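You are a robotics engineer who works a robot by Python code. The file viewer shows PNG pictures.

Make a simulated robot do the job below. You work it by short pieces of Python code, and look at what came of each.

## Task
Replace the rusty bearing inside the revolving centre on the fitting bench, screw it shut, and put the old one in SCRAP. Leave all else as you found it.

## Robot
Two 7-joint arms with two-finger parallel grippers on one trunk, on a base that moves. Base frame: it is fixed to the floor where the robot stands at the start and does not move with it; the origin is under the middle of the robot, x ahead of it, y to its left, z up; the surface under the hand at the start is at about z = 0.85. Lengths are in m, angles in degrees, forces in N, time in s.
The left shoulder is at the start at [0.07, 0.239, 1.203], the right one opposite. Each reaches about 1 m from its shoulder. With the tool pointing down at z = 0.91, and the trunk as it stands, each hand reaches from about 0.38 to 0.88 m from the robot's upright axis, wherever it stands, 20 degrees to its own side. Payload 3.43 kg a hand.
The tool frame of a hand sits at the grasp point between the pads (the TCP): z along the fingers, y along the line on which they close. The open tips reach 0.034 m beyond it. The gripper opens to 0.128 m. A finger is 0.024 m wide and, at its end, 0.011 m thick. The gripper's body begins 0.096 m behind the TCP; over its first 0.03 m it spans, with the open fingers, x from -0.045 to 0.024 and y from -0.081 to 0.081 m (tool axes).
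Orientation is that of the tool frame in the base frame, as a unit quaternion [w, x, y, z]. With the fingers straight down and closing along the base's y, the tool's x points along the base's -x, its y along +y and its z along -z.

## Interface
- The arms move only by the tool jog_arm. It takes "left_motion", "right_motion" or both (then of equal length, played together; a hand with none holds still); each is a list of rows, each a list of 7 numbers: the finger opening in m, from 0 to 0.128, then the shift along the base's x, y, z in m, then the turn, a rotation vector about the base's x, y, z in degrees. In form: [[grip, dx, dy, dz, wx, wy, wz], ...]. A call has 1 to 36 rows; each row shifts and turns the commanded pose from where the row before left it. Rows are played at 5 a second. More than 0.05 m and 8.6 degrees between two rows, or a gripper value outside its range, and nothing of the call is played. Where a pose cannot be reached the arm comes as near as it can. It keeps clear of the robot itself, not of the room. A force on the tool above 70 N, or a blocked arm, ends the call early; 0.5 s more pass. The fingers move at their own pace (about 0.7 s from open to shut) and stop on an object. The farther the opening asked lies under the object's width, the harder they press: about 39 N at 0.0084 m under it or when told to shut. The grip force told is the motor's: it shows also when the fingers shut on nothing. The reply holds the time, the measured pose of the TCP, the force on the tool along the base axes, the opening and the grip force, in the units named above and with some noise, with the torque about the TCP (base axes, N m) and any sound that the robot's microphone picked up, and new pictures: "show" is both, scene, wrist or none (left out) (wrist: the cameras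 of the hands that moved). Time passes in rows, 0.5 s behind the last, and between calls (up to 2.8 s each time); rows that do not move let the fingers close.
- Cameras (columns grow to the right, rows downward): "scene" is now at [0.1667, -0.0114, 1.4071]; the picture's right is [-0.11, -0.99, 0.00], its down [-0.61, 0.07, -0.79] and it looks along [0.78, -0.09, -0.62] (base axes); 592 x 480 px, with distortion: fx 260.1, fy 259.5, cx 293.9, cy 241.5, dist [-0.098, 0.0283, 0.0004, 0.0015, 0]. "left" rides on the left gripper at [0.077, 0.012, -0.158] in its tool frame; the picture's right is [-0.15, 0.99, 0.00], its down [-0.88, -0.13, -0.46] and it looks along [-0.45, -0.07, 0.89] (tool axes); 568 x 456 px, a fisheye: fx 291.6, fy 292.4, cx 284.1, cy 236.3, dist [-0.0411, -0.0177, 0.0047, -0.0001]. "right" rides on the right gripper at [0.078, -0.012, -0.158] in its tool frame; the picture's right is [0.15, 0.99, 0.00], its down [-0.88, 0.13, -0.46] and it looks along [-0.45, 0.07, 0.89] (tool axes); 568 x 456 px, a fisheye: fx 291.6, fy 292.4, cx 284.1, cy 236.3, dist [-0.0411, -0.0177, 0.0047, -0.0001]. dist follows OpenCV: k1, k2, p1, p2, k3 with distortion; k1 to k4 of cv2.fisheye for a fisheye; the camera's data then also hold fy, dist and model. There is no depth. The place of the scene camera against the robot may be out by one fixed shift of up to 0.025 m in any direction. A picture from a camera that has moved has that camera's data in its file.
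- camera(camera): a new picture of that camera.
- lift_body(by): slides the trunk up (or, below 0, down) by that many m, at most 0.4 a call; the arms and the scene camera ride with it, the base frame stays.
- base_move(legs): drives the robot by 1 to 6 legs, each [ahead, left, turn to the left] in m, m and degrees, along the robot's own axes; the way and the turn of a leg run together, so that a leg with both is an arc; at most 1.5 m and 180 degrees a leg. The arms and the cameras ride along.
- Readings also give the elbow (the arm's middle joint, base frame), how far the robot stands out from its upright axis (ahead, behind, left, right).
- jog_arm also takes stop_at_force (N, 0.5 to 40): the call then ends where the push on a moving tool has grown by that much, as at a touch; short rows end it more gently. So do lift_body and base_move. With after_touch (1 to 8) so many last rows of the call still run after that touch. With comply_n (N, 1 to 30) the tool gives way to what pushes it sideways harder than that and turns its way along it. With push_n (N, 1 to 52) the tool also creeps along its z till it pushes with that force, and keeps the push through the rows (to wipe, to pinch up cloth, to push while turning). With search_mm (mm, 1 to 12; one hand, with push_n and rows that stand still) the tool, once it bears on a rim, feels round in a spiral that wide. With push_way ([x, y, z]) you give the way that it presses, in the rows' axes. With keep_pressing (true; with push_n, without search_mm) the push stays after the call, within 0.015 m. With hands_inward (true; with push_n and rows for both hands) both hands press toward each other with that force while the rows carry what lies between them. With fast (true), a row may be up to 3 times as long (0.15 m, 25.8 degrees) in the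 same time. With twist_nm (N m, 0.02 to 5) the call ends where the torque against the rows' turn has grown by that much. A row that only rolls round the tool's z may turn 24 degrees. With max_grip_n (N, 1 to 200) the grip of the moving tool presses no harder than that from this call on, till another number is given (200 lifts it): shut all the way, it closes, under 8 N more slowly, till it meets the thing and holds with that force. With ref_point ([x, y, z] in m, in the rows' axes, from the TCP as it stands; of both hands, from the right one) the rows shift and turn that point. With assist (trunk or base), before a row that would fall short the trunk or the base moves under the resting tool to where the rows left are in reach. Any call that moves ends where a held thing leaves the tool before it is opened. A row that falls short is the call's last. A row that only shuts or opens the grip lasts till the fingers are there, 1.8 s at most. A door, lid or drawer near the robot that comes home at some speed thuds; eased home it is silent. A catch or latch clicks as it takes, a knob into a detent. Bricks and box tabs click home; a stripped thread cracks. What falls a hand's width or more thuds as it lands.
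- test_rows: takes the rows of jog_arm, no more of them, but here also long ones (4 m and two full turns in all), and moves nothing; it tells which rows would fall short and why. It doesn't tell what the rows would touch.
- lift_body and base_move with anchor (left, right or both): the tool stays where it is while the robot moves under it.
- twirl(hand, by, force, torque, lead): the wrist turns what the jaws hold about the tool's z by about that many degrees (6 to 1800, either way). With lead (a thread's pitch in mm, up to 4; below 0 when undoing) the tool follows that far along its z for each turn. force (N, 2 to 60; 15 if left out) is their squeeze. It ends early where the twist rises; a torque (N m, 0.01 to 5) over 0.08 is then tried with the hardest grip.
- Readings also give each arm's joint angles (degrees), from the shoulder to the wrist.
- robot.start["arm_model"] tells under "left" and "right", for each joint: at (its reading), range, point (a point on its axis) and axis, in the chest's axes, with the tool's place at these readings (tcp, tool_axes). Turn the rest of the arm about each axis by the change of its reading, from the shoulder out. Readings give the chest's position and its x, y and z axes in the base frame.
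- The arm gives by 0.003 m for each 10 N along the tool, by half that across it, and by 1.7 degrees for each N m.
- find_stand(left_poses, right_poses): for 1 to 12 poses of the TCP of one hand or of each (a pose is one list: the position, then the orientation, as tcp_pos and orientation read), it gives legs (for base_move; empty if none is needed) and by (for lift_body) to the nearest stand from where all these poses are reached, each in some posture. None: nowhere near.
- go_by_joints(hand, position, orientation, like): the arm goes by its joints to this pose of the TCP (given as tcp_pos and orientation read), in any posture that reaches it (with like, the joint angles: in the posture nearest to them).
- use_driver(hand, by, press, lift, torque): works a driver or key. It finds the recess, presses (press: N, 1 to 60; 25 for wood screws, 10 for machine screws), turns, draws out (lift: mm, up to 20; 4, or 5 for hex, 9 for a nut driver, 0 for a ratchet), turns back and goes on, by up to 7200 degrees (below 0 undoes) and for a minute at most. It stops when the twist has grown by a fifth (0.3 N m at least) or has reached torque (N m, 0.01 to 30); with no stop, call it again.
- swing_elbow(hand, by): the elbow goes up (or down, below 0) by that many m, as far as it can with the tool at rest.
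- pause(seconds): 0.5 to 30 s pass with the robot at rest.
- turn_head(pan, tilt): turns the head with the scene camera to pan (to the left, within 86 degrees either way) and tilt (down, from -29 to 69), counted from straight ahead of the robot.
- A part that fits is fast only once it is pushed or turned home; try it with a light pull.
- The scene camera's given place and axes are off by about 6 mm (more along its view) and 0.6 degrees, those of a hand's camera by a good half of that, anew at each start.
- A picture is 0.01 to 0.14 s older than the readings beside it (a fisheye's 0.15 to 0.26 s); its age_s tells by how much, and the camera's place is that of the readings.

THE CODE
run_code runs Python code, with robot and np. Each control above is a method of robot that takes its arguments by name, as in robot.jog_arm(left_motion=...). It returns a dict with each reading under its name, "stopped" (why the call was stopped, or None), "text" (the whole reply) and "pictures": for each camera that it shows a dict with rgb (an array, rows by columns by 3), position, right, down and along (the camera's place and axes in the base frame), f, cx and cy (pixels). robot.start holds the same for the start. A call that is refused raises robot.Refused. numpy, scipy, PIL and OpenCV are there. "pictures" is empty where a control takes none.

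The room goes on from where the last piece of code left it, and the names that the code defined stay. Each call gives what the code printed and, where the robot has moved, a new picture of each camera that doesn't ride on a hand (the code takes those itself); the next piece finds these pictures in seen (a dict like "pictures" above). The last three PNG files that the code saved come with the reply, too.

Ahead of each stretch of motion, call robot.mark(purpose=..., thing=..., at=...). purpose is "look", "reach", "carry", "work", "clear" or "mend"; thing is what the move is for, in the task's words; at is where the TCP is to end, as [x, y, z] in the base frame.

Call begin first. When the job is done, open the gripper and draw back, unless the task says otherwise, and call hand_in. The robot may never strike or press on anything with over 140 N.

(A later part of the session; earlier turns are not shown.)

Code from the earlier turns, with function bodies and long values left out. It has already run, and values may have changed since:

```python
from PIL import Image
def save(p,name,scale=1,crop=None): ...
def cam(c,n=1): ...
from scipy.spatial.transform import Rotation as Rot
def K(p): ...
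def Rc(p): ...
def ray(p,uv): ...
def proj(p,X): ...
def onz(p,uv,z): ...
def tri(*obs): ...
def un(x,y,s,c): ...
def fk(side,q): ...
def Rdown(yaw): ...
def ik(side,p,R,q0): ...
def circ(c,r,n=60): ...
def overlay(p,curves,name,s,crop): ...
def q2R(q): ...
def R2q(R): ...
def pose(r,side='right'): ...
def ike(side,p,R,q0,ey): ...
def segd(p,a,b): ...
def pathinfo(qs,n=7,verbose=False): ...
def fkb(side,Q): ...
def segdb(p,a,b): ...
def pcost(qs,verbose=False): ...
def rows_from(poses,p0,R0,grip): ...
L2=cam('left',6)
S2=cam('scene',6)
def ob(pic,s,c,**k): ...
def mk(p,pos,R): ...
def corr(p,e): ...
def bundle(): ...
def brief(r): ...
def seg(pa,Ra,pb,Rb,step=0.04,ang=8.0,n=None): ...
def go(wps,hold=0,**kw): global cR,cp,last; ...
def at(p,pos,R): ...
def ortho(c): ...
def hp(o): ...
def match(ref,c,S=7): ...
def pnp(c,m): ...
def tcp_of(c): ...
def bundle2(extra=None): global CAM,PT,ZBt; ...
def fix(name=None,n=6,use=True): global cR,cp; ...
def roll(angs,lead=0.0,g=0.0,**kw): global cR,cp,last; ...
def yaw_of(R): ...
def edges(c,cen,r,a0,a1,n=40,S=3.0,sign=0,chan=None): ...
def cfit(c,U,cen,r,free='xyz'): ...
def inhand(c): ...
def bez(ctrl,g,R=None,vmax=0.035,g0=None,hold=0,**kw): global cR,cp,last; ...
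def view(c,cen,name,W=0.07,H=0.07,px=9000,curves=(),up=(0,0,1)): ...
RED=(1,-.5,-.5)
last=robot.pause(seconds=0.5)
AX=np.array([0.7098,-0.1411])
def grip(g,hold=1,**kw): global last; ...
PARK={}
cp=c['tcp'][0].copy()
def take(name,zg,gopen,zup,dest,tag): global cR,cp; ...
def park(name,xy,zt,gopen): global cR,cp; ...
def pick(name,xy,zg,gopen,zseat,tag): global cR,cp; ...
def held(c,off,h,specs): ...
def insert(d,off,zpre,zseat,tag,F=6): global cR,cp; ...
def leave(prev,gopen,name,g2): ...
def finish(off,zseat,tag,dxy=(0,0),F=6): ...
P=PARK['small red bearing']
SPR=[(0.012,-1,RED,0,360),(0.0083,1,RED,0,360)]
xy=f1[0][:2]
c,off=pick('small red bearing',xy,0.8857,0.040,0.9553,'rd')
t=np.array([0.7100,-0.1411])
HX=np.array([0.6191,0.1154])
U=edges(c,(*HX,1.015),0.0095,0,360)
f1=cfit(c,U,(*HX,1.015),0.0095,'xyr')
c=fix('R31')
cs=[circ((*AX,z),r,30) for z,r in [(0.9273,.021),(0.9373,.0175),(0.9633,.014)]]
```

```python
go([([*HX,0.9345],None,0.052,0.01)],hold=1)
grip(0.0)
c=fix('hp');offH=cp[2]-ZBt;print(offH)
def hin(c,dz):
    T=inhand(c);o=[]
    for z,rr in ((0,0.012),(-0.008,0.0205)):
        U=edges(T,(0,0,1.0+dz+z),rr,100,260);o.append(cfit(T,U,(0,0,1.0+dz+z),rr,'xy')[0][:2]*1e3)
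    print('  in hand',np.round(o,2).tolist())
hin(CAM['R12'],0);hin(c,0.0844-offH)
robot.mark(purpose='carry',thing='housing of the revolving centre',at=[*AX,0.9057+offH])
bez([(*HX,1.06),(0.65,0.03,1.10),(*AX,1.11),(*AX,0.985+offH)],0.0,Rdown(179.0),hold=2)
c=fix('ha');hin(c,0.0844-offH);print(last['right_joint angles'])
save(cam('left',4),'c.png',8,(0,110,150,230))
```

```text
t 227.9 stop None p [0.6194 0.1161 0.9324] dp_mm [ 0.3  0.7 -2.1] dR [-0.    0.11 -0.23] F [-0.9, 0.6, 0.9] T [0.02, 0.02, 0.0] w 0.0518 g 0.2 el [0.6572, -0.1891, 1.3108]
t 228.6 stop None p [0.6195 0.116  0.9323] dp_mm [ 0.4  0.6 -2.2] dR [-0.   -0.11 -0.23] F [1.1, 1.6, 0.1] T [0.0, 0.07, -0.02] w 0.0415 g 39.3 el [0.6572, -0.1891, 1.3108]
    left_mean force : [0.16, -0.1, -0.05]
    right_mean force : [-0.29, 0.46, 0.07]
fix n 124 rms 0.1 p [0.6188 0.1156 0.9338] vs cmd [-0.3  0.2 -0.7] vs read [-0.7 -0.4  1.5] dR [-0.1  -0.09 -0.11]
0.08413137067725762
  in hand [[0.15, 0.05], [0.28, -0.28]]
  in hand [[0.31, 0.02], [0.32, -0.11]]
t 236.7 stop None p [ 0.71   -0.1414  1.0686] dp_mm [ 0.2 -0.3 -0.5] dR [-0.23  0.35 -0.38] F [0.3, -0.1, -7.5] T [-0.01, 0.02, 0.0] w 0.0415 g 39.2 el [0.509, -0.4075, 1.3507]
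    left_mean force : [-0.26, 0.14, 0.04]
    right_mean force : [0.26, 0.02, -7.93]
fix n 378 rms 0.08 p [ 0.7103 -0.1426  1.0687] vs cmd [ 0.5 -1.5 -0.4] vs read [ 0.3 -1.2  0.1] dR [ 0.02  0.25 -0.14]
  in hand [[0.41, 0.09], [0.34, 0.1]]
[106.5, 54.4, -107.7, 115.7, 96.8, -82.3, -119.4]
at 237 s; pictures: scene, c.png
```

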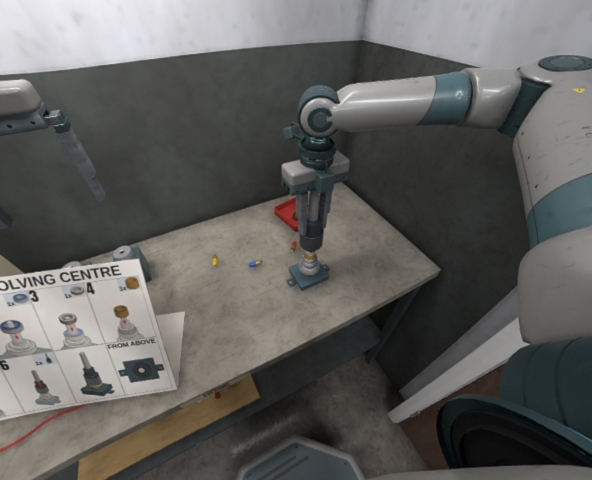

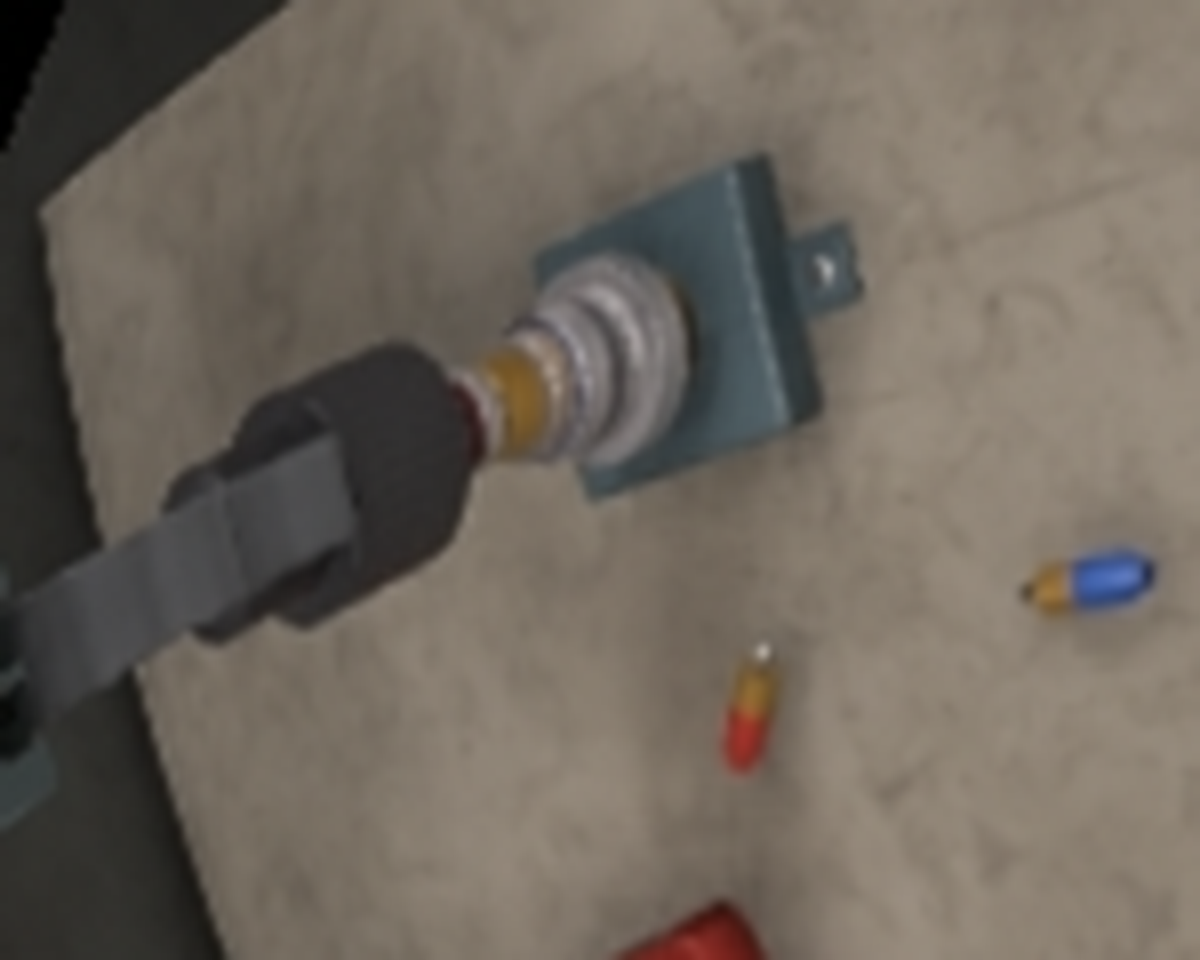

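```python
cR=c['tcp'][1];Rh=Rot.from_rotvec(np.radians([0.08,0.1,0])).as_matrix()@Rdown(179.0)
TH=np.array([0.7101,-0.1411])
r=go([([*TH,1.055],Rh,0.0,0.005),([*TH,0.935+offH],Rh,0.0,0.005)],hold=3,stop_at_force=6)
c=fix('hb');hin(c,0.0844-offH)
```

```text
t 239.7 stop None p [ 0.7106 -0.1387  1.0181] dp_mm [ 0.5  2.4 -1. ] dR [-0.31  0.25 -0.37] F [0.9, -0.1, -8.1] T [-0.01, -0.01, 0.02] w 0.0415 g 39.3 el [0.5123, -0.4104, 1.3321]
    left_mean force : [-0.02, 0.05, -0.01]
    right_mean force : [0.23, 0.22, -7.74]
fix n 362 rms 0.08 p [ 0.7102 -0.1404  1.019 ] vs cmd [ 0.1  0.7 -0.2] vs read [-0.4 -1.7  0.9] dR [-0.09  0.15 -0.13]
  in hand [[0.4, 0.13], [0.33, -0.05]]
at 240 s; pictures: scene
```

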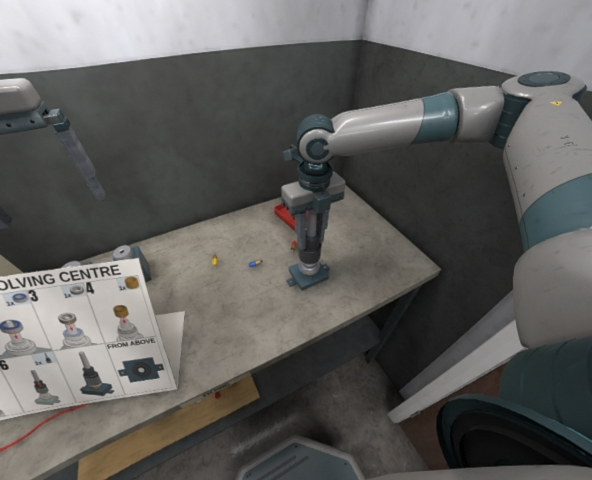

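```python
t=np.array([0.7101,-0.1409])
r=go([([*t,cp[2]-0.002],None,0.0,0.002),([*t,0.898+offH],None,0.0,0.0014)],stop_at_force=9)
c=fix('hc');hin(c,0.0844-offH);print('bottom',cp[2]-offH)
save(cam('left',4),'c.png',8,(0,110,150,230))
```

```text
t 245.3 stop stopped in row 25 (right hand): the force on the tool changed by as much as was asked; the commanded pose now lies on the row's line, as far along as the tool got p [ 0.7107 -0.1421  0.9892] dp_mm [ 0.6 -1.2  7.1] dR [-0.31  0.25 -0.37] F [-2.4, -1.9, -8.4] T [0.05, -0.03, 0.05] w 0.0415 g 38.5 el [0.5165, -0.4034, 1.3142]
    stopped in row 25 (right hand) : the force on the tool changed by as much as was asked; the commanded pose now lies on the row's line, as far along as the tool got
fix n 352 rms 0.08 p [ 0.7098 -0.1417  0.9904] vs cmd [-0.9  0.4  1.2] vs read [-0.9  0.4  1.2] dR [-0.08  0.18 -0.17]
  in hand [[0.21, 0.09], [0.24, -0.07]]
bottom 0.9062315836435936
at 245 s; pictures: scene, c.png
```

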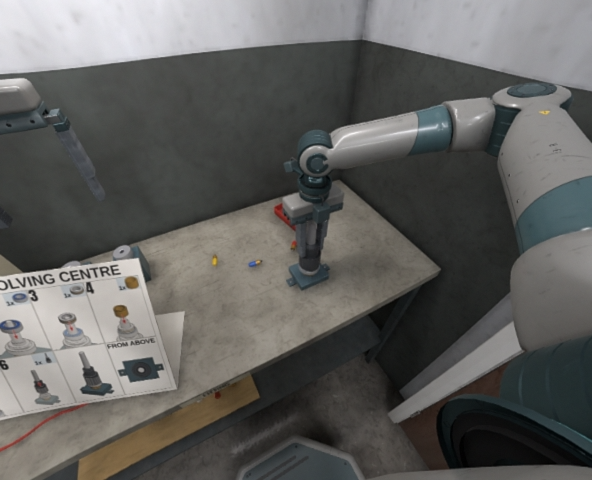

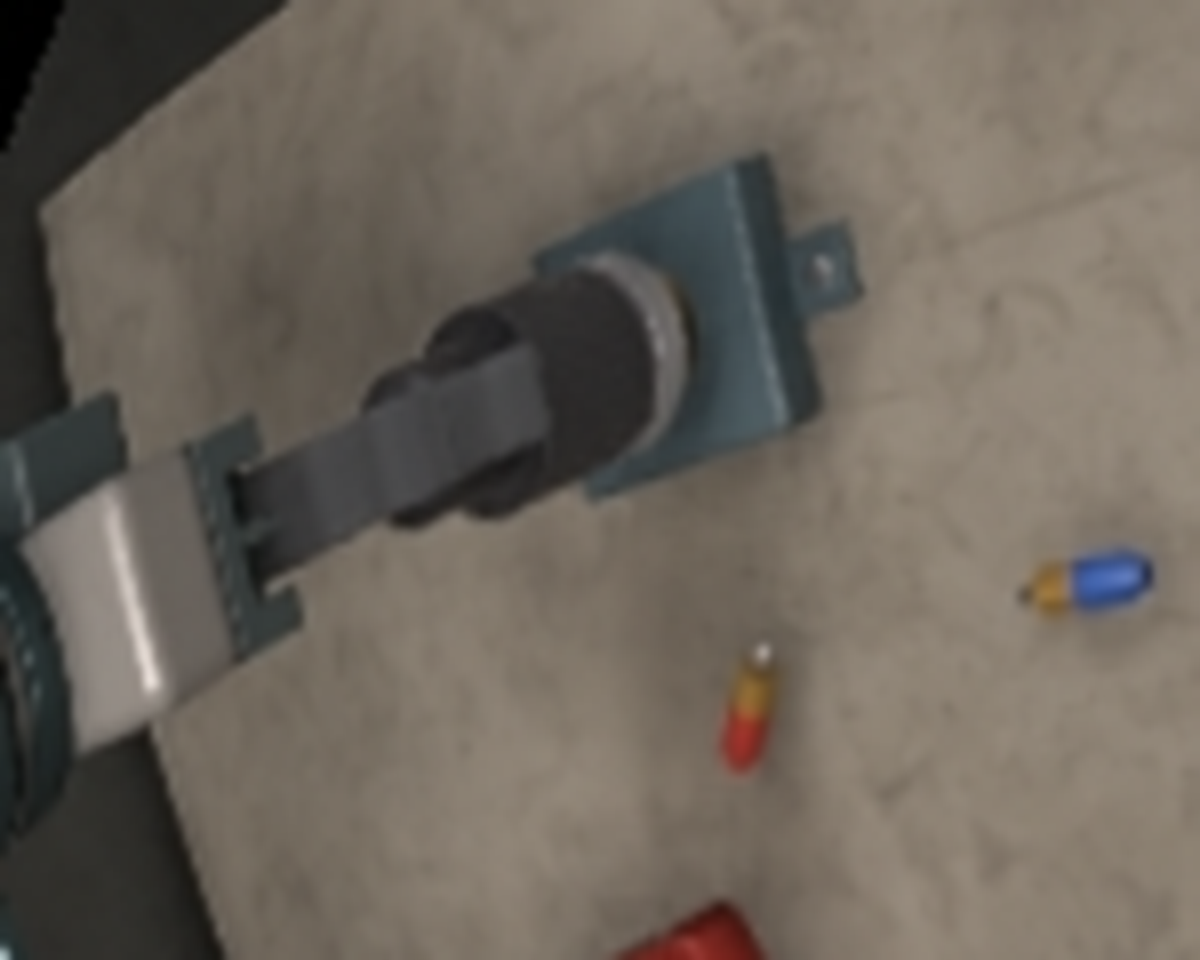

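```python
robot.mark(purpose='work',thing='housing of the revolving centre (screw shut)',at=[*AX,0.9857])
r=go([(cp+[0,0.0002,-0.0034],None,0.0,0.0012)])
r=roll([-5,-10,-14]+[-20]*11+[-15,-5,0],0.0015,twist_nm=0.3)
c=fix('s1',use=False);hin(c,0.0844-offH);print('bottom',c['tcp'][0][2]-offH,r['right_joint angles'])
```

```text
t 246.0 stop None p [ 0.7107 -0.142   0.9892] dp_mm [ 0.9 -0.5  2.2] dR [-0.31  0.25 -0.37] F [-1.3, -6.0, 1.4] T [0.09, 0.11, 0.0] w 0.0415 g 39.4 el [0.5172, -0.4068, 1.3131]
t 249.6 stop None p [ 0.7096 -0.1416  0.9891] dp_mm [-0.2 -0.1  3.3] dR [-0.14 -0.16  0.16] F [-2.3, -5.9, 1.9] T [0.07, 0.04, 0.04] w 0.0415 g 39.2 el [0.518, -0.4099, 1.3071]
fix n 183 rms 0.13 p [ 0.71   -0.1414  0.9891] vs cmd [0.2 0.2 3.2] vs read [ 0.4  0.2 -0. ] dR [-0.1  -0.07  0.97]
  in hand [[0.21, -0.05], [0.22, -0.08]]
bottom 0.9049526771667551 [97.8, 53.9, -108.9, 115.4, 88.4, -76.9, 150.8]
at 250 s; pictures: scene
```

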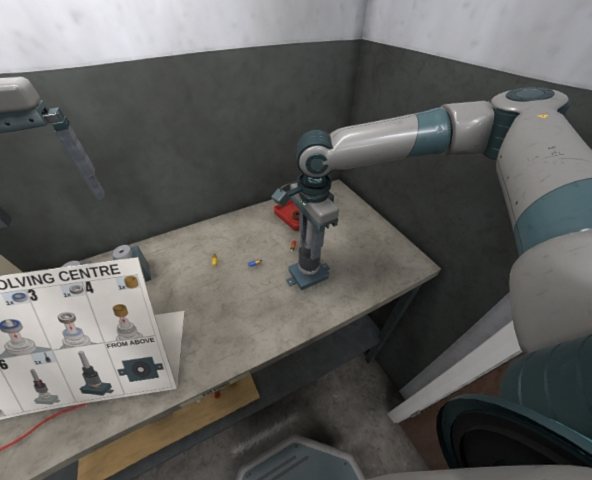

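```python
total=269
def back(shift):
    global cp,cR,last
    a=179-yaw_of(cR);n=int(np.ceil((a-20)/23));angs=[10]+[(a-20)/n]*n+[10]
    rows=[[0.054,0,0,0,0,0,0]]+[[0.054,*[float(v)/len(angs) for v in shift],0,0,float(x)] for x in angs]+[[0.054,0,0,0,0,0,0]]*2+[[0,0,0,0,0,0,0]]*2
    last=robot.jog_arm(right_motion=rows);cR=Rot.from_euler('z',a,degrees=True).as_matrix()@cR;cp=cp+shift;brief(last)
    assert not last['stopped']
    return fix()
sh=np.array([-0.0003,-0.0008,0])
for k in range(2):
    c=back(sh);z0=cp[2]
    r=roll([-5,-10,-14]+[-20]*11+[-15,-5,0],0.0015,twist_nm=0.3)
    c=fix();total+=179-yaw_of(cR);print('total',total,'sank mm',(z0-cp[2])*1e3)
    if r['stopped']: break
    sh=np.r_[np.array(r['right_contact_force'][:2])*0.0001,0]
```

```text
t 255.1 stop None p [ 0.7107 -0.1408  0.9857] dp_mm [ 1.2  1.5 -0.1] dR [-0.31  0.02  0.43] F [1.7, -1.4, 3.6] T [0.25, -0.03, -0.01] w 0.0418 g 38.8 el [0.518, -0.4099, 1.3071]
    left_mean force : [-0.01, 0.05, 0.04]
    right_mean force : [0.51, -1.31, 3.44]
fix n 355 rms 0.08 p [ 0.7105 -0.1417  0.9865] vs cmd [1.  0.6 0.6] vs read [-0.2 -0.9  0.8] dR [-0.15 -0.1   0.53]
t 258.7 stop None p [ 0.7095 -0.1406  0.9854] dp_mm [-1.   1.1  0. ] dR [ 0.1  -0.24 -0.16] F [0.5, -1.5, 3.2] T [0.16, 0.09, 0.03] w 0.0418 g 39.2 el [0.518, -0.409, 1.3017]
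fix n 178 rms 0.14 p [ 0.7099 -0.1406  0.9852] vs cmd [-0.6  1.1 -0.2] vs read [ 0.4 -0.  -0.2] dR [ 0.17 -0.11  1.  ]
total 538.0 sank mm 1.3063909991557487
t 263.0 stop None p [ 0.7113 -0.1422  0.9858] dp_mm [ 1.3 -1.4  0.6] dR [-0.19 -0.1   0.2 ] F [-0.9, -0.2, 2.2] T [-0.14, -0.1, 0.03] w 0.0418 g 39.3 el [0.5152, -0.4073, 1.3098]
    left_mean force : [-0.04, -0.03, 0.06]
    right_mean force : [0.08, 0.16, 3.38]
fix n 352 rms 0.08 p [ 0.7099 -0.1417  0.9864] vs cmd [-0.1 -1.   1.3] vs read [-1.4  0.5  0.6] dR [-0.09 -0.11  0.4 ]
t 266.7 stop None p [ 0.7098 -0.1405  0.9848] dp_mm [-0.1  1.2 -0.5] dR [ 0.02 -0.16  0.49] F [0.7, -2.3, 5.5] T [0.15, 0.04, 0.06] w 0.0418 g 39.1 el [0.5148, -0.4095, 1.3011]
fix n 178 rms 0.14 p [ 0.71   -0.1413  0.9852] vs cmd [ 0.1  0.5 -0.2] vs read [ 0.2 -0.8  0.4] dR [ 0.16 -0.08  1.82]
total 807.0 sank mm 1.2897153519138005
at 267 s; pictures: scene
```

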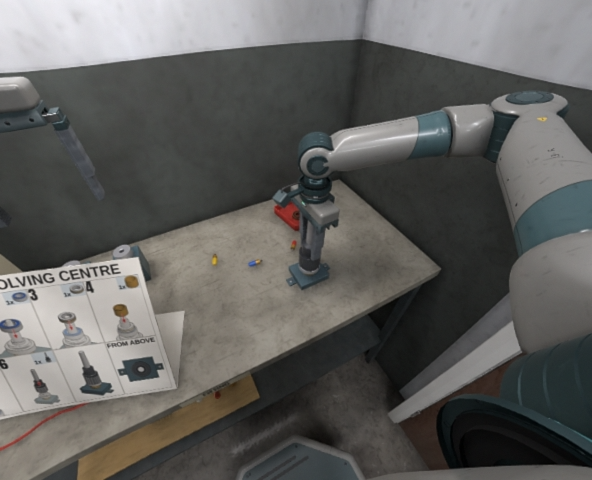

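```python
c=back(np.array([0,0,0.0]));z0=cp[2]
for dz,rr in ((0,0.012),(-0.008,0.0205)):
    U=edges(c,(*AX,0.9875+dz),rr,-50,50);print(cfit(c,U,(*AX,0.9875+dz),rr,'z'))
r=roll([-6]*36,0.0015,twist_nm=0.15)
c=fix();total+=179-yaw_of(cR);print('total',total,'sank mm',(z0-cp[2])*1e3)
```

```text
t 271.4 stop None p [ 0.7091 -0.1408  0.9866] dp_mm [-0.9  0.5  1.4] dR [-0.08 -0.1   0.08] F [-1.9, 0.6, 7.1] T [-0.08, 0.05, -0.04] w 0.0414 g 39.3 el [0.5145, -0.4073, 1.3043]
    left_mean force : [-0.1, -0.27, -0.02]
    right_mean force : [-0.87, -0.97, 7.58]
fix n 356 rms 0.08 p [ 0.7103 -0.1417  0.9862] vs cmd [ 0.3 -0.5  1. ] vs read [ 1.2 -0.9 -0.4] dR [ 0.01 -0.11  0.09]
(array([ 0.7098, -0.1411,  0.9901,  0.012 ]), 0.33)
(array([ 0.7098, -0.1411,  0.983 ,  0.0205]), 0.18)
t 279.1 stop None p [ 0.7101 -0.1403  0.9845] dp_mm [-0.2  1.4 -0.8] dR [0.12 0.03 0.27] F [-2.7, 0.8, 4.4] T [0.0, -0.01, 0.05] w 0.0414 g 38.9 el [0.517, -0.4093, 1.3037]
fix n 318 rms 0.13 p [ 0.7093 -0.1408  0.9852] vs cmd [-1.   0.9 -0.1] vs read [-0.8 -0.5  0.7] dR [0.14 0.1  1.31]
total 1023.0 sank mm 1.0389712515926908
at 279 s; pictures: scene
```

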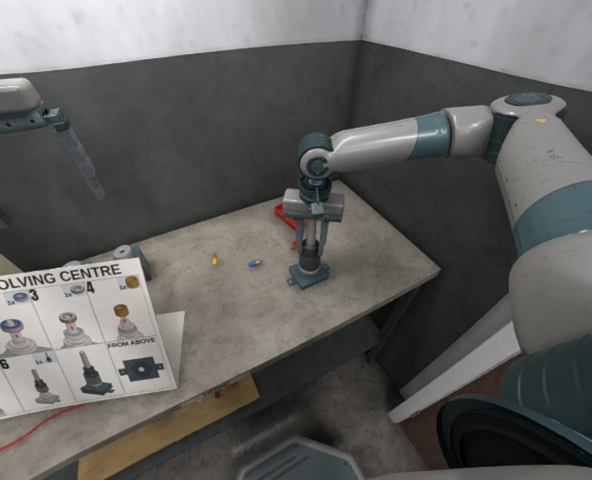

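```python
def hz(c):
    y=yaw_of(c['tcp'][1]) if 'tcp' in c else 0;a=180+y;o=[]
    for dz,rr in ((0,0.012),(-0.008,0.0205)):
        U=edges(c,(*AX,0.988+dz),rr,a-50,a+50,S=4);o.append(cfit(c,U,(*AX,0.988+dz),rr,'z')[0][2])
    print('yaw',round(y),'housing z',np.round(o,4))
for n in ('R5','R6','R7','R8','R12','hc','s1'): print(n,end=' ');hz(CAM[n])
hz(c)
save(cam('left',6),'c.png',8,(0,110,150,230));save(cam('scene',6),'b.png',12,(280,215,345,295));save(c,'a.png',4,(160,90,420,310))
```

```text
R5 yaw 0 housing z [0.9859 0.9781]
R6 yaw 0 housing z [0.9899 0.98  ]
R7 yaw 0 housing z [0.9882 0.9804]
R8 yaw -180 housing z [0.9902 0.9827]
R12 yaw 0 housing z [0.9909 0.9836]
hc yaw 179 housing z [0.9908 0.9835]
s1 yaw -89 housing z [0.9905 0.983 ]
yaw -36 housing z [0.989  0.9814]
at 279 s; pictures: c.png, b.png, a.png
```

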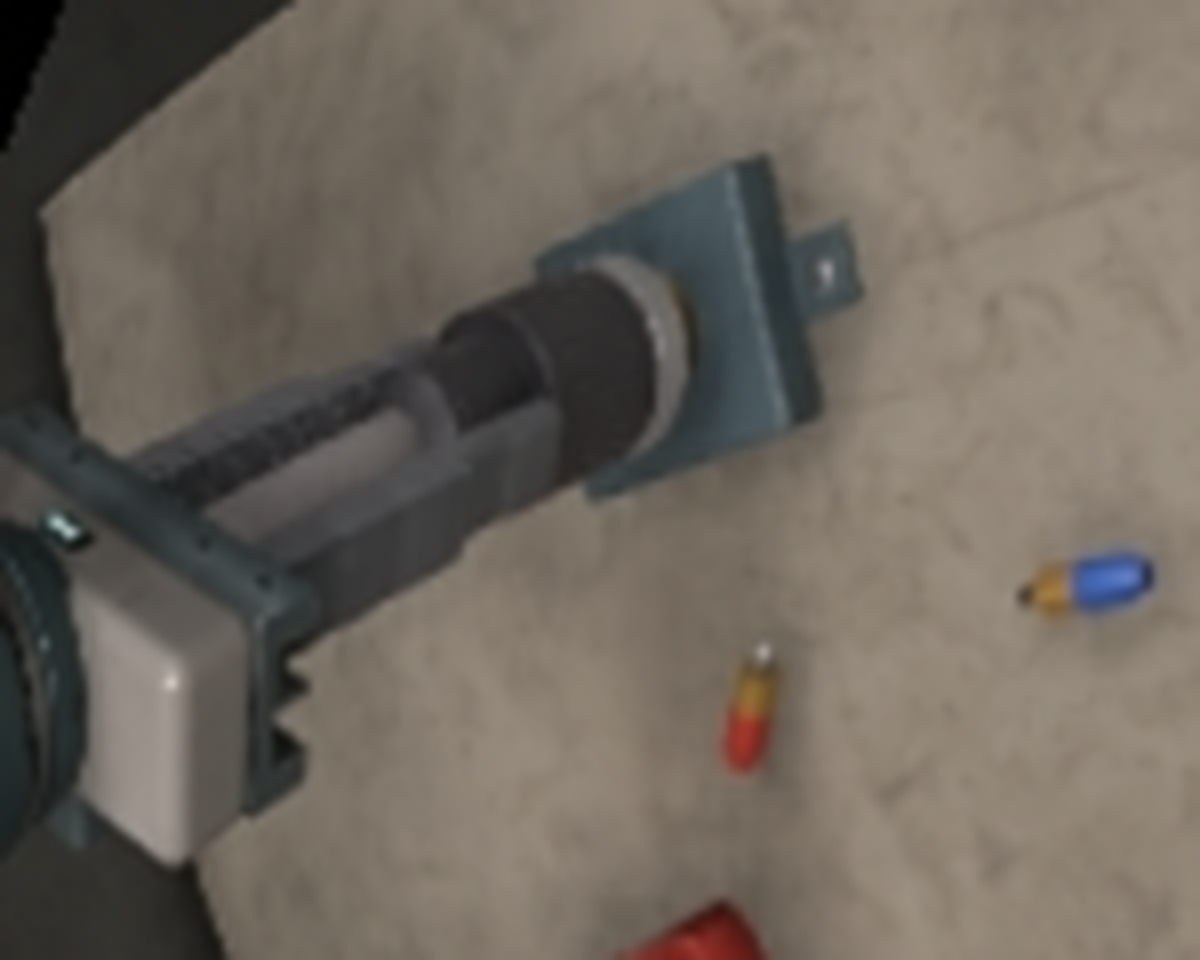

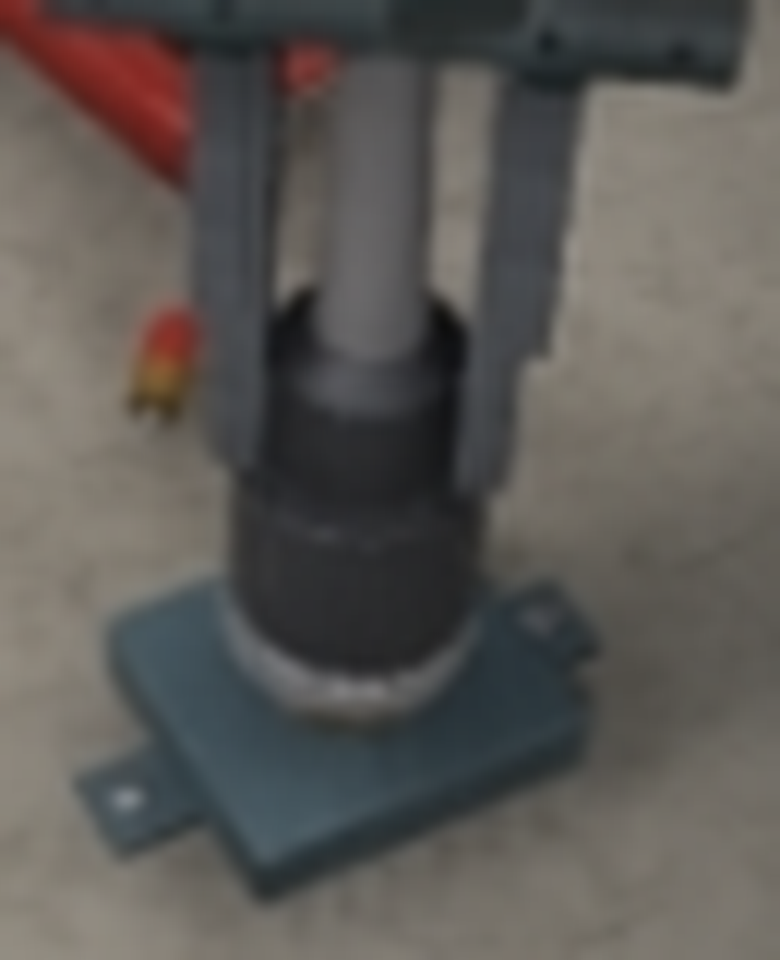

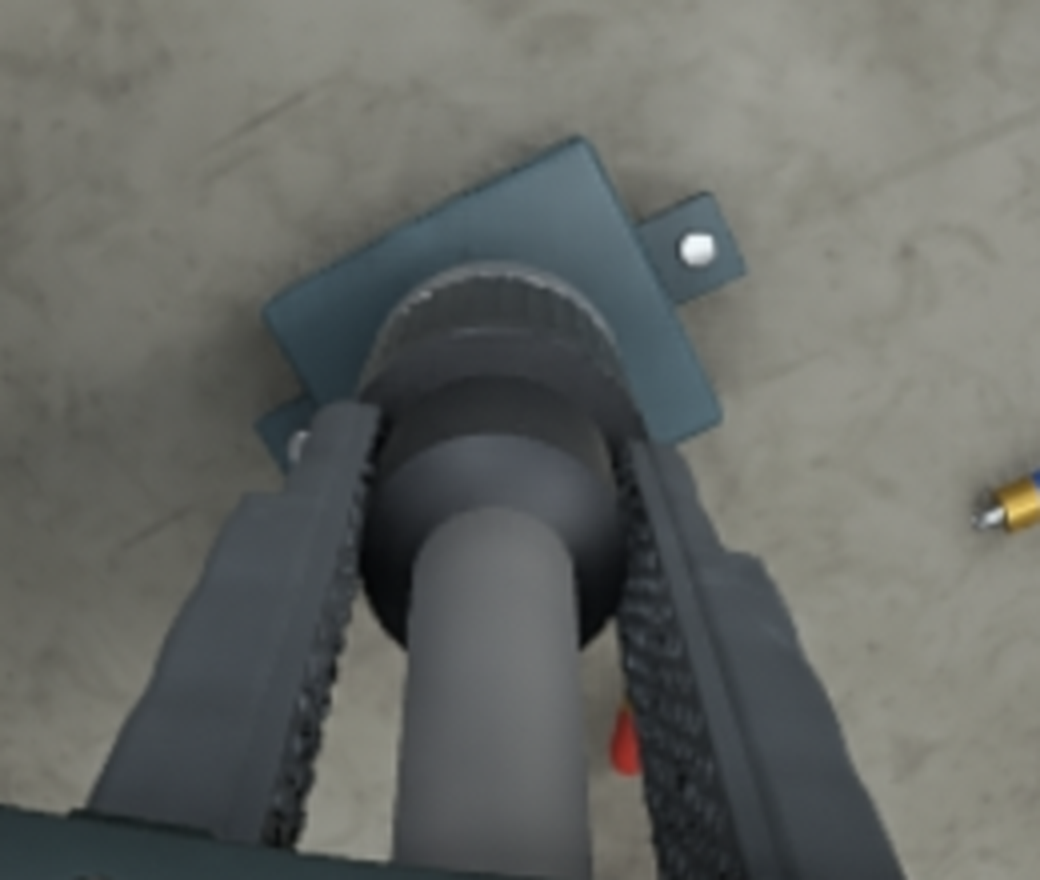

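```python
def back(shift,up=0.0,to=179):
    global cp,cR,last
    a=to-yaw_of(cR);n=int(np.ceil((a-20)/23));angs=[10]+[(a-20)/n]*n+[10]
    rows=[[0.06,0,0,0,0,0,0]]+([[0.06,0,0,up,0,0,0]] if up else [])+[[0.06,*[float(v)/len(angs) for v in shift],0,0,float(x)] for x in angs]+[[0.06,0,0,0,0,0,0]]*2+[[0,0,0,0,0,0,0]]*2
    last=robot.jog_arm(right_motion=rows);cR=Rot.from_euler('z',a,degrees=True).as_matrix()@cR;cp=cp+shift+[0,0,up];brief(last)
    assert not last['stopped']
    return fix()
r=roll([-8,-15,-15,-10,-5],0.0015,twist_nm=0.2)
robot.mark(purpose='mend',thing='housing of the revolving centre (grip higher)',at=[*AX,0.99])
c=back(np.zeros(3),0.006);hz(c);z0=cp[2]
robot.mark(purpose='work',thing='housing of the revolving centre (screw shut)',at=[*AX,0.987])
r=roll([-5,-10,-14]+[-20]*11+[-15,-5,0],0.0015,twist_nm=0.2)
c=fix();hz(c);print('sank mm',(z0-cp[2])*1e3)
```

```text
t 280.6 stop None p [ 0.7104 -0.1401  0.9843] dp_mm [ 1.1  0.7 -0.6] dR [ 0.02 -0.16  0.49] F [0.5, -0.6, 5.0] T [-0.04, -0.1, 0.06] w 0.0414 g 38.6 el [0.517, -0.4093, 1.3037]
t 286.3 stop None p [ 0.7106 -0.141   0.9889] dp_mm [ 1.3 -0.2 -2. ] dR [-0.19  0.24  0.2 ] F [-0.7, 1.7, 0.7] T [0.04, 0.1, 0.05] w 0.0414 g 39.3 el [0.5192, -0.4066, 1.3078]
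    left_mean force : [0.09, -0.2, 0.08]
    right_mean force : [-0.32, -0.03, 0.17]
fix n 356 rms 0.08 p [ 0.71   -0.1418  0.9888] vs cmd [ 0.7 -1.  -2.1] vs read [-0.6 -0.8 -0.1] dR [-0.03  0.14  0.29]
yaw 179 housing z [0.989  0.9815]
t 290.0 stop None p [ 0.7106 -0.1411  0.9863] dp_mm [ 0.6  0.7 -1.4] dR [-0.22 -0.08  0.16] F [-4.8, 0.8, 2.1] T [-0.1, -0.03, 0.06] w 0.0414 g 39.6 el [0.516, -0.407, 1.3036]
fix n 177 rms 0.13 p [ 0.71   -0.1411  0.9875] vs cmd [-0.   0.6 -0.2] vs read [-0.6 -0.   1.2] dR [-0.14 -0.02  0.97]
yaw -89 housing z [0.9885 0.9809]
sank mm 1.290648984149878
at 290 s; pictures: scene
```

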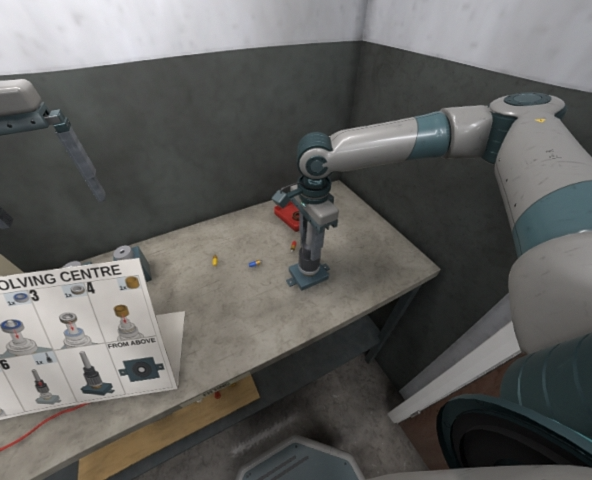

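```python
c=back(np.array([-0.0004,0.0002,0.0008]));hz(c);z0=cp[2]
r=roll([-5,-10]+[-14]*6+[-10]+[-6]*27,0.0015,twist_nm=0.15)
c=fix();hz(c);print('sank mm',(z0-cp[2])*1e3)
```

```text
t 295.4 stop None p [ 0.7111 -0.1411  0.9874] dp_mm [ 1.5 -0.2 -0.9] dR [0.04 0.13 0.31] F [-1.0, -0.2, 0.7] T [0.18, -0.12, -0.01] w 0.0415 g 38.8 el [0.5193, -0.4071, 1.3054]
    left_mean force : [-0.27, 0.05, 0.02]
    right_mean force : [0.08, 0.23, 0.04]
fix n 356 rms 0.08 p [ 0.7109 -0.1418  0.988 ] vs cmd [ 1.3 -0.9 -0.3] vs read [-0.2 -0.7  0.6] dR [0.21 0.02 0.4 ]
yaw 179 housing z [0.988  0.9807]
t 303.2 stop None p [ 0.7096 -0.14    0.986 ] dp_mm [-1.3  1.8 -0.9] dR [ 0.18 -0.   -0.11] F [-2.6, 1.2, -0.1] T [0.05, 0.07, 0.04] w 0.0415 g 39.6 el [0.5134, -0.41, 1.2962]
fix n 183 rms 0.16 p [ 0.7101 -0.1404  0.9867] vs cmd [-0.8  1.4 -0.1] vs read [ 0.5 -0.4  0.7] dR [0.27 0.14 0.63]
yaw -91 housing z [0.9876 0.9802]
sank mm 1.2659396705814174
at 303 s; pictures: scene
```

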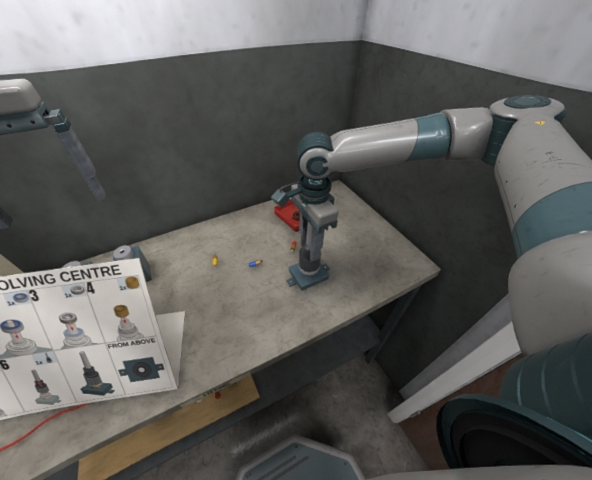

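```python
c=back(np.array([-0.0004,0.0,0.0005]),to=130);hz(c);z0=cp[2]
r=roll([-6]*36,0.0015,twist_nm=0.15)
c=fix();hz(c);print('sank mm',(z0-cp[2])*1e3)
```

```text
t 307.1 stop None p [ 0.7115 -0.1415  0.9865] dp_mm [ 1.8 -1.1 -0.7] dR [-0.03  0.2   0.35] F [-2.9, -2.1, 1.2] T [-0.01, -0.01, 0.08] w 0.0416 g 38.6 el [0.5161, -0.4079, 1.3095]
    left_mean force : [0.21, -0.24, -0.08]
    right_mean force : [-0.94, -0.99, 0.25]
fix n 279 rms 0.12 p [ 0.7104 -0.1426  0.9866] vs cmd [ 0.7 -2.2 -0.7] vs read [-1.1 -1.1  0.1] dR [0.03 0.25 0.41]
yaw 130 housing z [0.9853 0.9792]
t 309.6 stop stopped in row 11 (right hand): the torque grew by the amount asked; the commanded pose is now the measured one p [ 0.7105 -0.1426  0.9859] dp_mm [0.1 0.  0.2] dR [  0.14  -0.33 163.98] F [-2.0, 0.1, 0.7] T [-0.01, 0.02, -0.24] w 0.0416 g 39.0 el [0.5124, -0.41, 1.3026]
    stopped in row 11 (right hand) : the torque grew by the amount asked; the commanded pose is now the measured one
fix n 102 rms 0.16 p [ 0.7092 -0.1429  0.9868] vs cmd [-1.2 -0.2  1.1] vs read [-1.3 -0.3  0.9] dR [ 0.37  0.03 -2.18]
yaw 76 housing z [0.9847 0.9771]
sank mm -0.2109592137518046
at 310 s; pictures: scene
```

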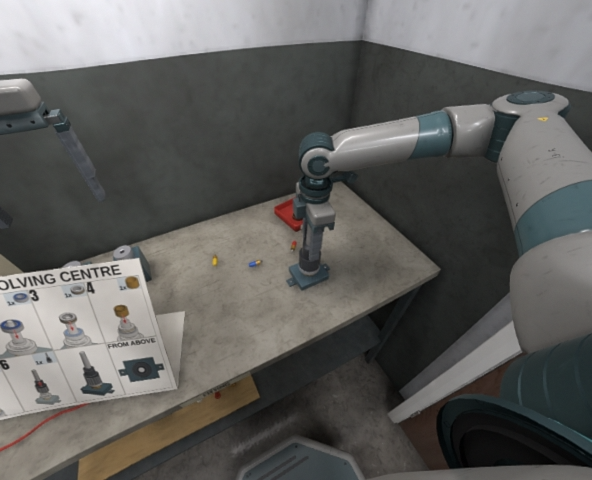

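```python
r=roll([-1.5]*4+[0,0],0.0015,twist_nm=0.9)
print(yaw_of(pose(r)[1]))
```

```text
t 310.9 stop None p [ 0.7104 -0.1426  0.9859] dp_mm [ 1.2  0.3 -0.9] dR [0.41 0.02 1.18] F [-2.0, -0.5, 1.0] T [0.1, 0.17, 0.33] w 0.0416 g 38.6 el [0.5142, -0.4123, 1.3022]
    left_mean force : [0.04, -0.34, -0.17]
    right_mean force : [-1.7, -0.39, 0.2]
73.16731556292339
at 311 s; pictures: scene
```

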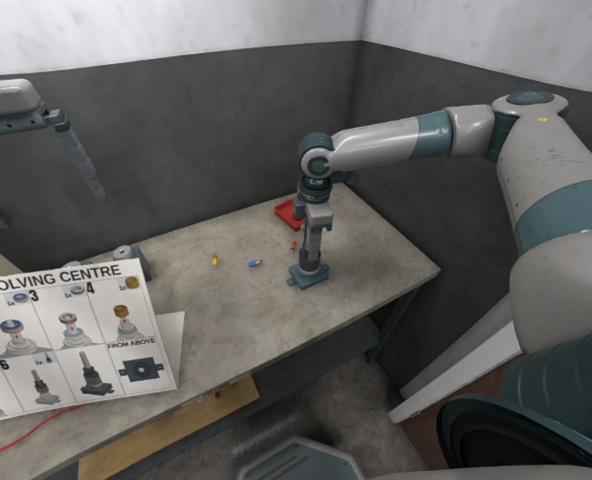

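```python
for k in range(5):
    r=roll([-1.5,-1.5,-1.0],0.0015,twist_nm=0.5)
    print(yaw_of(pose(r)[1]))
    if r['stopped'] or r['right_torque'][2]>0.65: break
c=fix();hz(c)
```

```text
t 311.9 stop None p [ 0.7103 -0.1426  0.9859] dp_mm [ 1.1  0.3 -0.8] dR [ 0.16 -0.03  1.24] F [-1.4, 0.6, -0.2] T [0.08, 0.13, 0.33] w 0.0416 g 38.8 el [0.5151, -0.4096, 1.3015]
69.22365338577016
t 312.8 stop None p [ 0.7102 -0.1425  0.9859] dp_mm [ 1.   0.4 -0.8] dR [ 0.32 -0.07  1.52] F [-1.3, -0.7, 1.1] T [0.11, 0.19, 0.35] w 0.0416 g 39.0 el [0.5104, -0.4105, 1.3014]
65.50506894801039
t 314.2 stop None p [ 0.71   -0.1428  0.9859] dp_mm [ 0.8  0.1 -0.8] dR [0.35 0.07 1.87] F [-1.1, -0.1, -0.3] T [-0.01, -0.02, 0.63] w 0.0416 g 38.7 el [0.5146, -0.4132, 1.3001]
61.84948417496645
t 315.4 stop None p [ 0.71   -0.1427  0.986 ] dp_mm [ 0.8  0.2 -0.7] dR [0.46 0.11 1.4 ] F [-3.2, 0.1, -0.1] T [0.02, -0.02, 0.37] w 0.0408 g 37.2 el [0.5145, -0.4104, 1.3051]
57.386546834544
t 316.8 stop stopped in row 3 (right hand): the torque grew by the amount asked; the commanded pose is now the measured one p [ 0.7101 -0.1424  0.986 ] dp_mm [ 0.9  0.5 -0.7] dR [ 0.3  -0.36  2.89] F [-1.7, 0.7, 0.4] T [0.03, 0.13, 0.12] w 0.0408 g 37.7 el [0.5116, -0.4105, 1.3041]
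    stopped in row 3 (right hand) : the torque grew by the amount asked; the commanded pose is now the measured one
54.87119833511863
fix n 228 rms 0.12 p [ 0.709  -0.1423  0.9868] vs cmd [-0.2  0.6  0.1] vs read [-1.1  0.1  0.8] dR [ 0.39 -0.21  0.04]
yaw 55 housing z [0.9856 0.978 ]
at 317 s; pictures: scene
```

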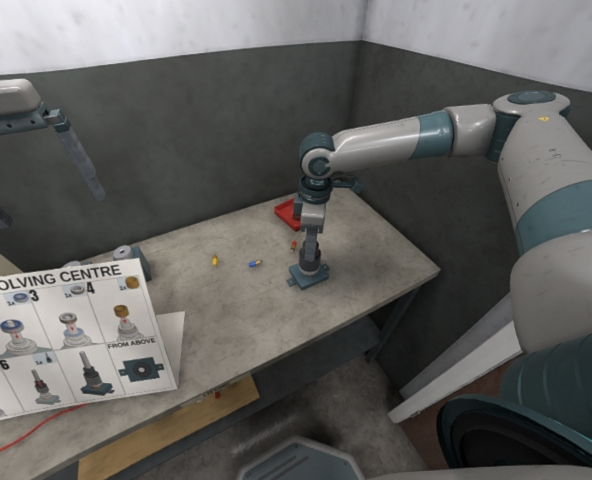

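```python
print([l for l in r['text'].split('\n') if 'sound' in l or 'heard' in l or 'crack' in l])
robot.mark(purpose='work',thing='housing of the revolving centre (light pull)',at=[*AX,0.987])
z0=cp[2]
r=go([(cp+[0,0,0.005],None,0.0,0.0013)],hold=3)
c=fix(use=False);hz(c);print('rose mm',(c['tcp'][0][2]-z0)*1e3)
```

```text
[]
t 318.2 stop None p [ 0.7101 -0.1424  0.986 ] dp_mm [ 1.1 -0.1 -5.8] dR [ 0.31 -0.35  0.  ] F [1.6, 1.8, -14.1] T [-0.2, 0.21, 0.02] w 0.0408 g 37.9 el [0.5141, -0.4137, 1.3062]
    left_mean force : [-0.32, 0.05, 0.32]
    right_mean force : [1.22, 1.44, -13.89]
fix n 226 rms 0.12 p [ 0.709  -0.1423  0.9868] vs cmd [-0. -0. -5.] vs read [-1.1  0.1  0.8] dR [ 0.39 -0.21  0.06]
yaw 55 housing z [0.9856 0.9782]
rose mm 0.01008333900864855
at 318 s; pictures: scene
```

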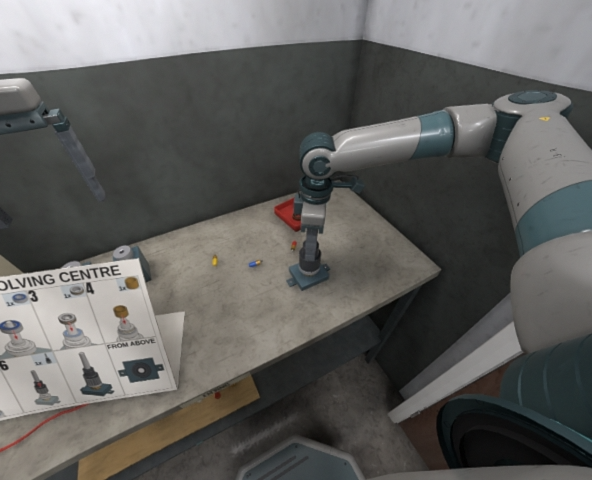

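```python
robot.mark(purpose='clear',thing='revolving centre',at=[0.70,-0.11,1.24])
go([(cp+[0,0,-0.004],None,0.0,0.002)])
grip(0.075,0)
bez([(*AX,1.15),(*AX,1.2),(0.70,-0.11,1.24)],0.128,Rdown(0),g0=0.10,hold=3)
c=fix('end')
for n in ('R2','R3','end'):
    U=edges(CAM[n],(*AX,1.0655),0.0093,0,360);print(n,cfit(CAM[n],U,(*AX,1.0655),0.0093,'xyr'))
Le=cam('left',8);Se=cam('scene',8)
f=lambda p,cr,s:np.array(Image.fromarray(p['rgb']).crop(cr).resize(((cr[2]-cr[0])*s,(cr[3]-cr[1])*s),Image.LANCZOS))
Image.fromarray(np.vstack([f(L2,(10,120,120,195),8),f(Le,(10,120,120,195),8)])).save('b.png')
Image.fromarray(np.hstack([f(S2,(200,185,345,330),5),f(Se,(200,185,345,330),5)])).save('c.png')
save(c,'a.png',2)
```

```text
t 318.9 stop None p [ 0.7101 -0.1424  0.986 ] dp_mm [ 1.1 -0.1 -1.8] dR [ 0.31 -0.35  0.  ] F [-1.9, 1.4, 0.7] T [-0.27, 0.19, 0.09] w 0.0408 g 37.1 el [0.5141, -0.4137, 1.3062]
t 320.2 stop None p [ 0.7094 -0.1403  0.9878] dp_mm [ 0.4  2.  -0. ] dR [ 0.52 -0.25  0.05] F [-0.2, -0.2, -0.2] T [-0.03, 0.01, -0.02] w 0.0751 g 0.1 el [0.5141, -0.4137, 1.3062]
    left_mean force : [-0.02, -0.14, -0.12]
    right_mean force : [-0.41, 0.16, -0.79]
t 323.2 stop None p [ 0.6995 -0.1089  1.2386] dp_mm [-0.5  1.1 -1.4] dR [ 0.11 -0.46  0.34] F [0.7, -0.5, 0.5] T [-0.01, 0.0, 0.03] w 0.1282 g 0.1 el [0.504, -0.3854, 1.4283]
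    left_mean force : [-0.16, 0.03, 0.15]
    right_mean force : [-0.15, 0.21, 0.07]
fix n 456 rms 0.06 p [ 0.6994 -0.1085  1.2379] vs cmd [-0.6  1.5 -2.1] vs read [-0.1  0.4 -0.7] dR [ 0.18 -0.41  0.34]
R2 (array([ 0.7101, -0.1411,  1.0655,  0.0091]), 0.11)
R3 (array([ 0.7099, -0.1408,  1.0655,  0.0092]), 0.18)
end (array([ 0.7103, -0.141 ,  1.0655,  0.0092]), 0.1)
at 323 s; pictures: scene, b.png, c.png, a.png
```

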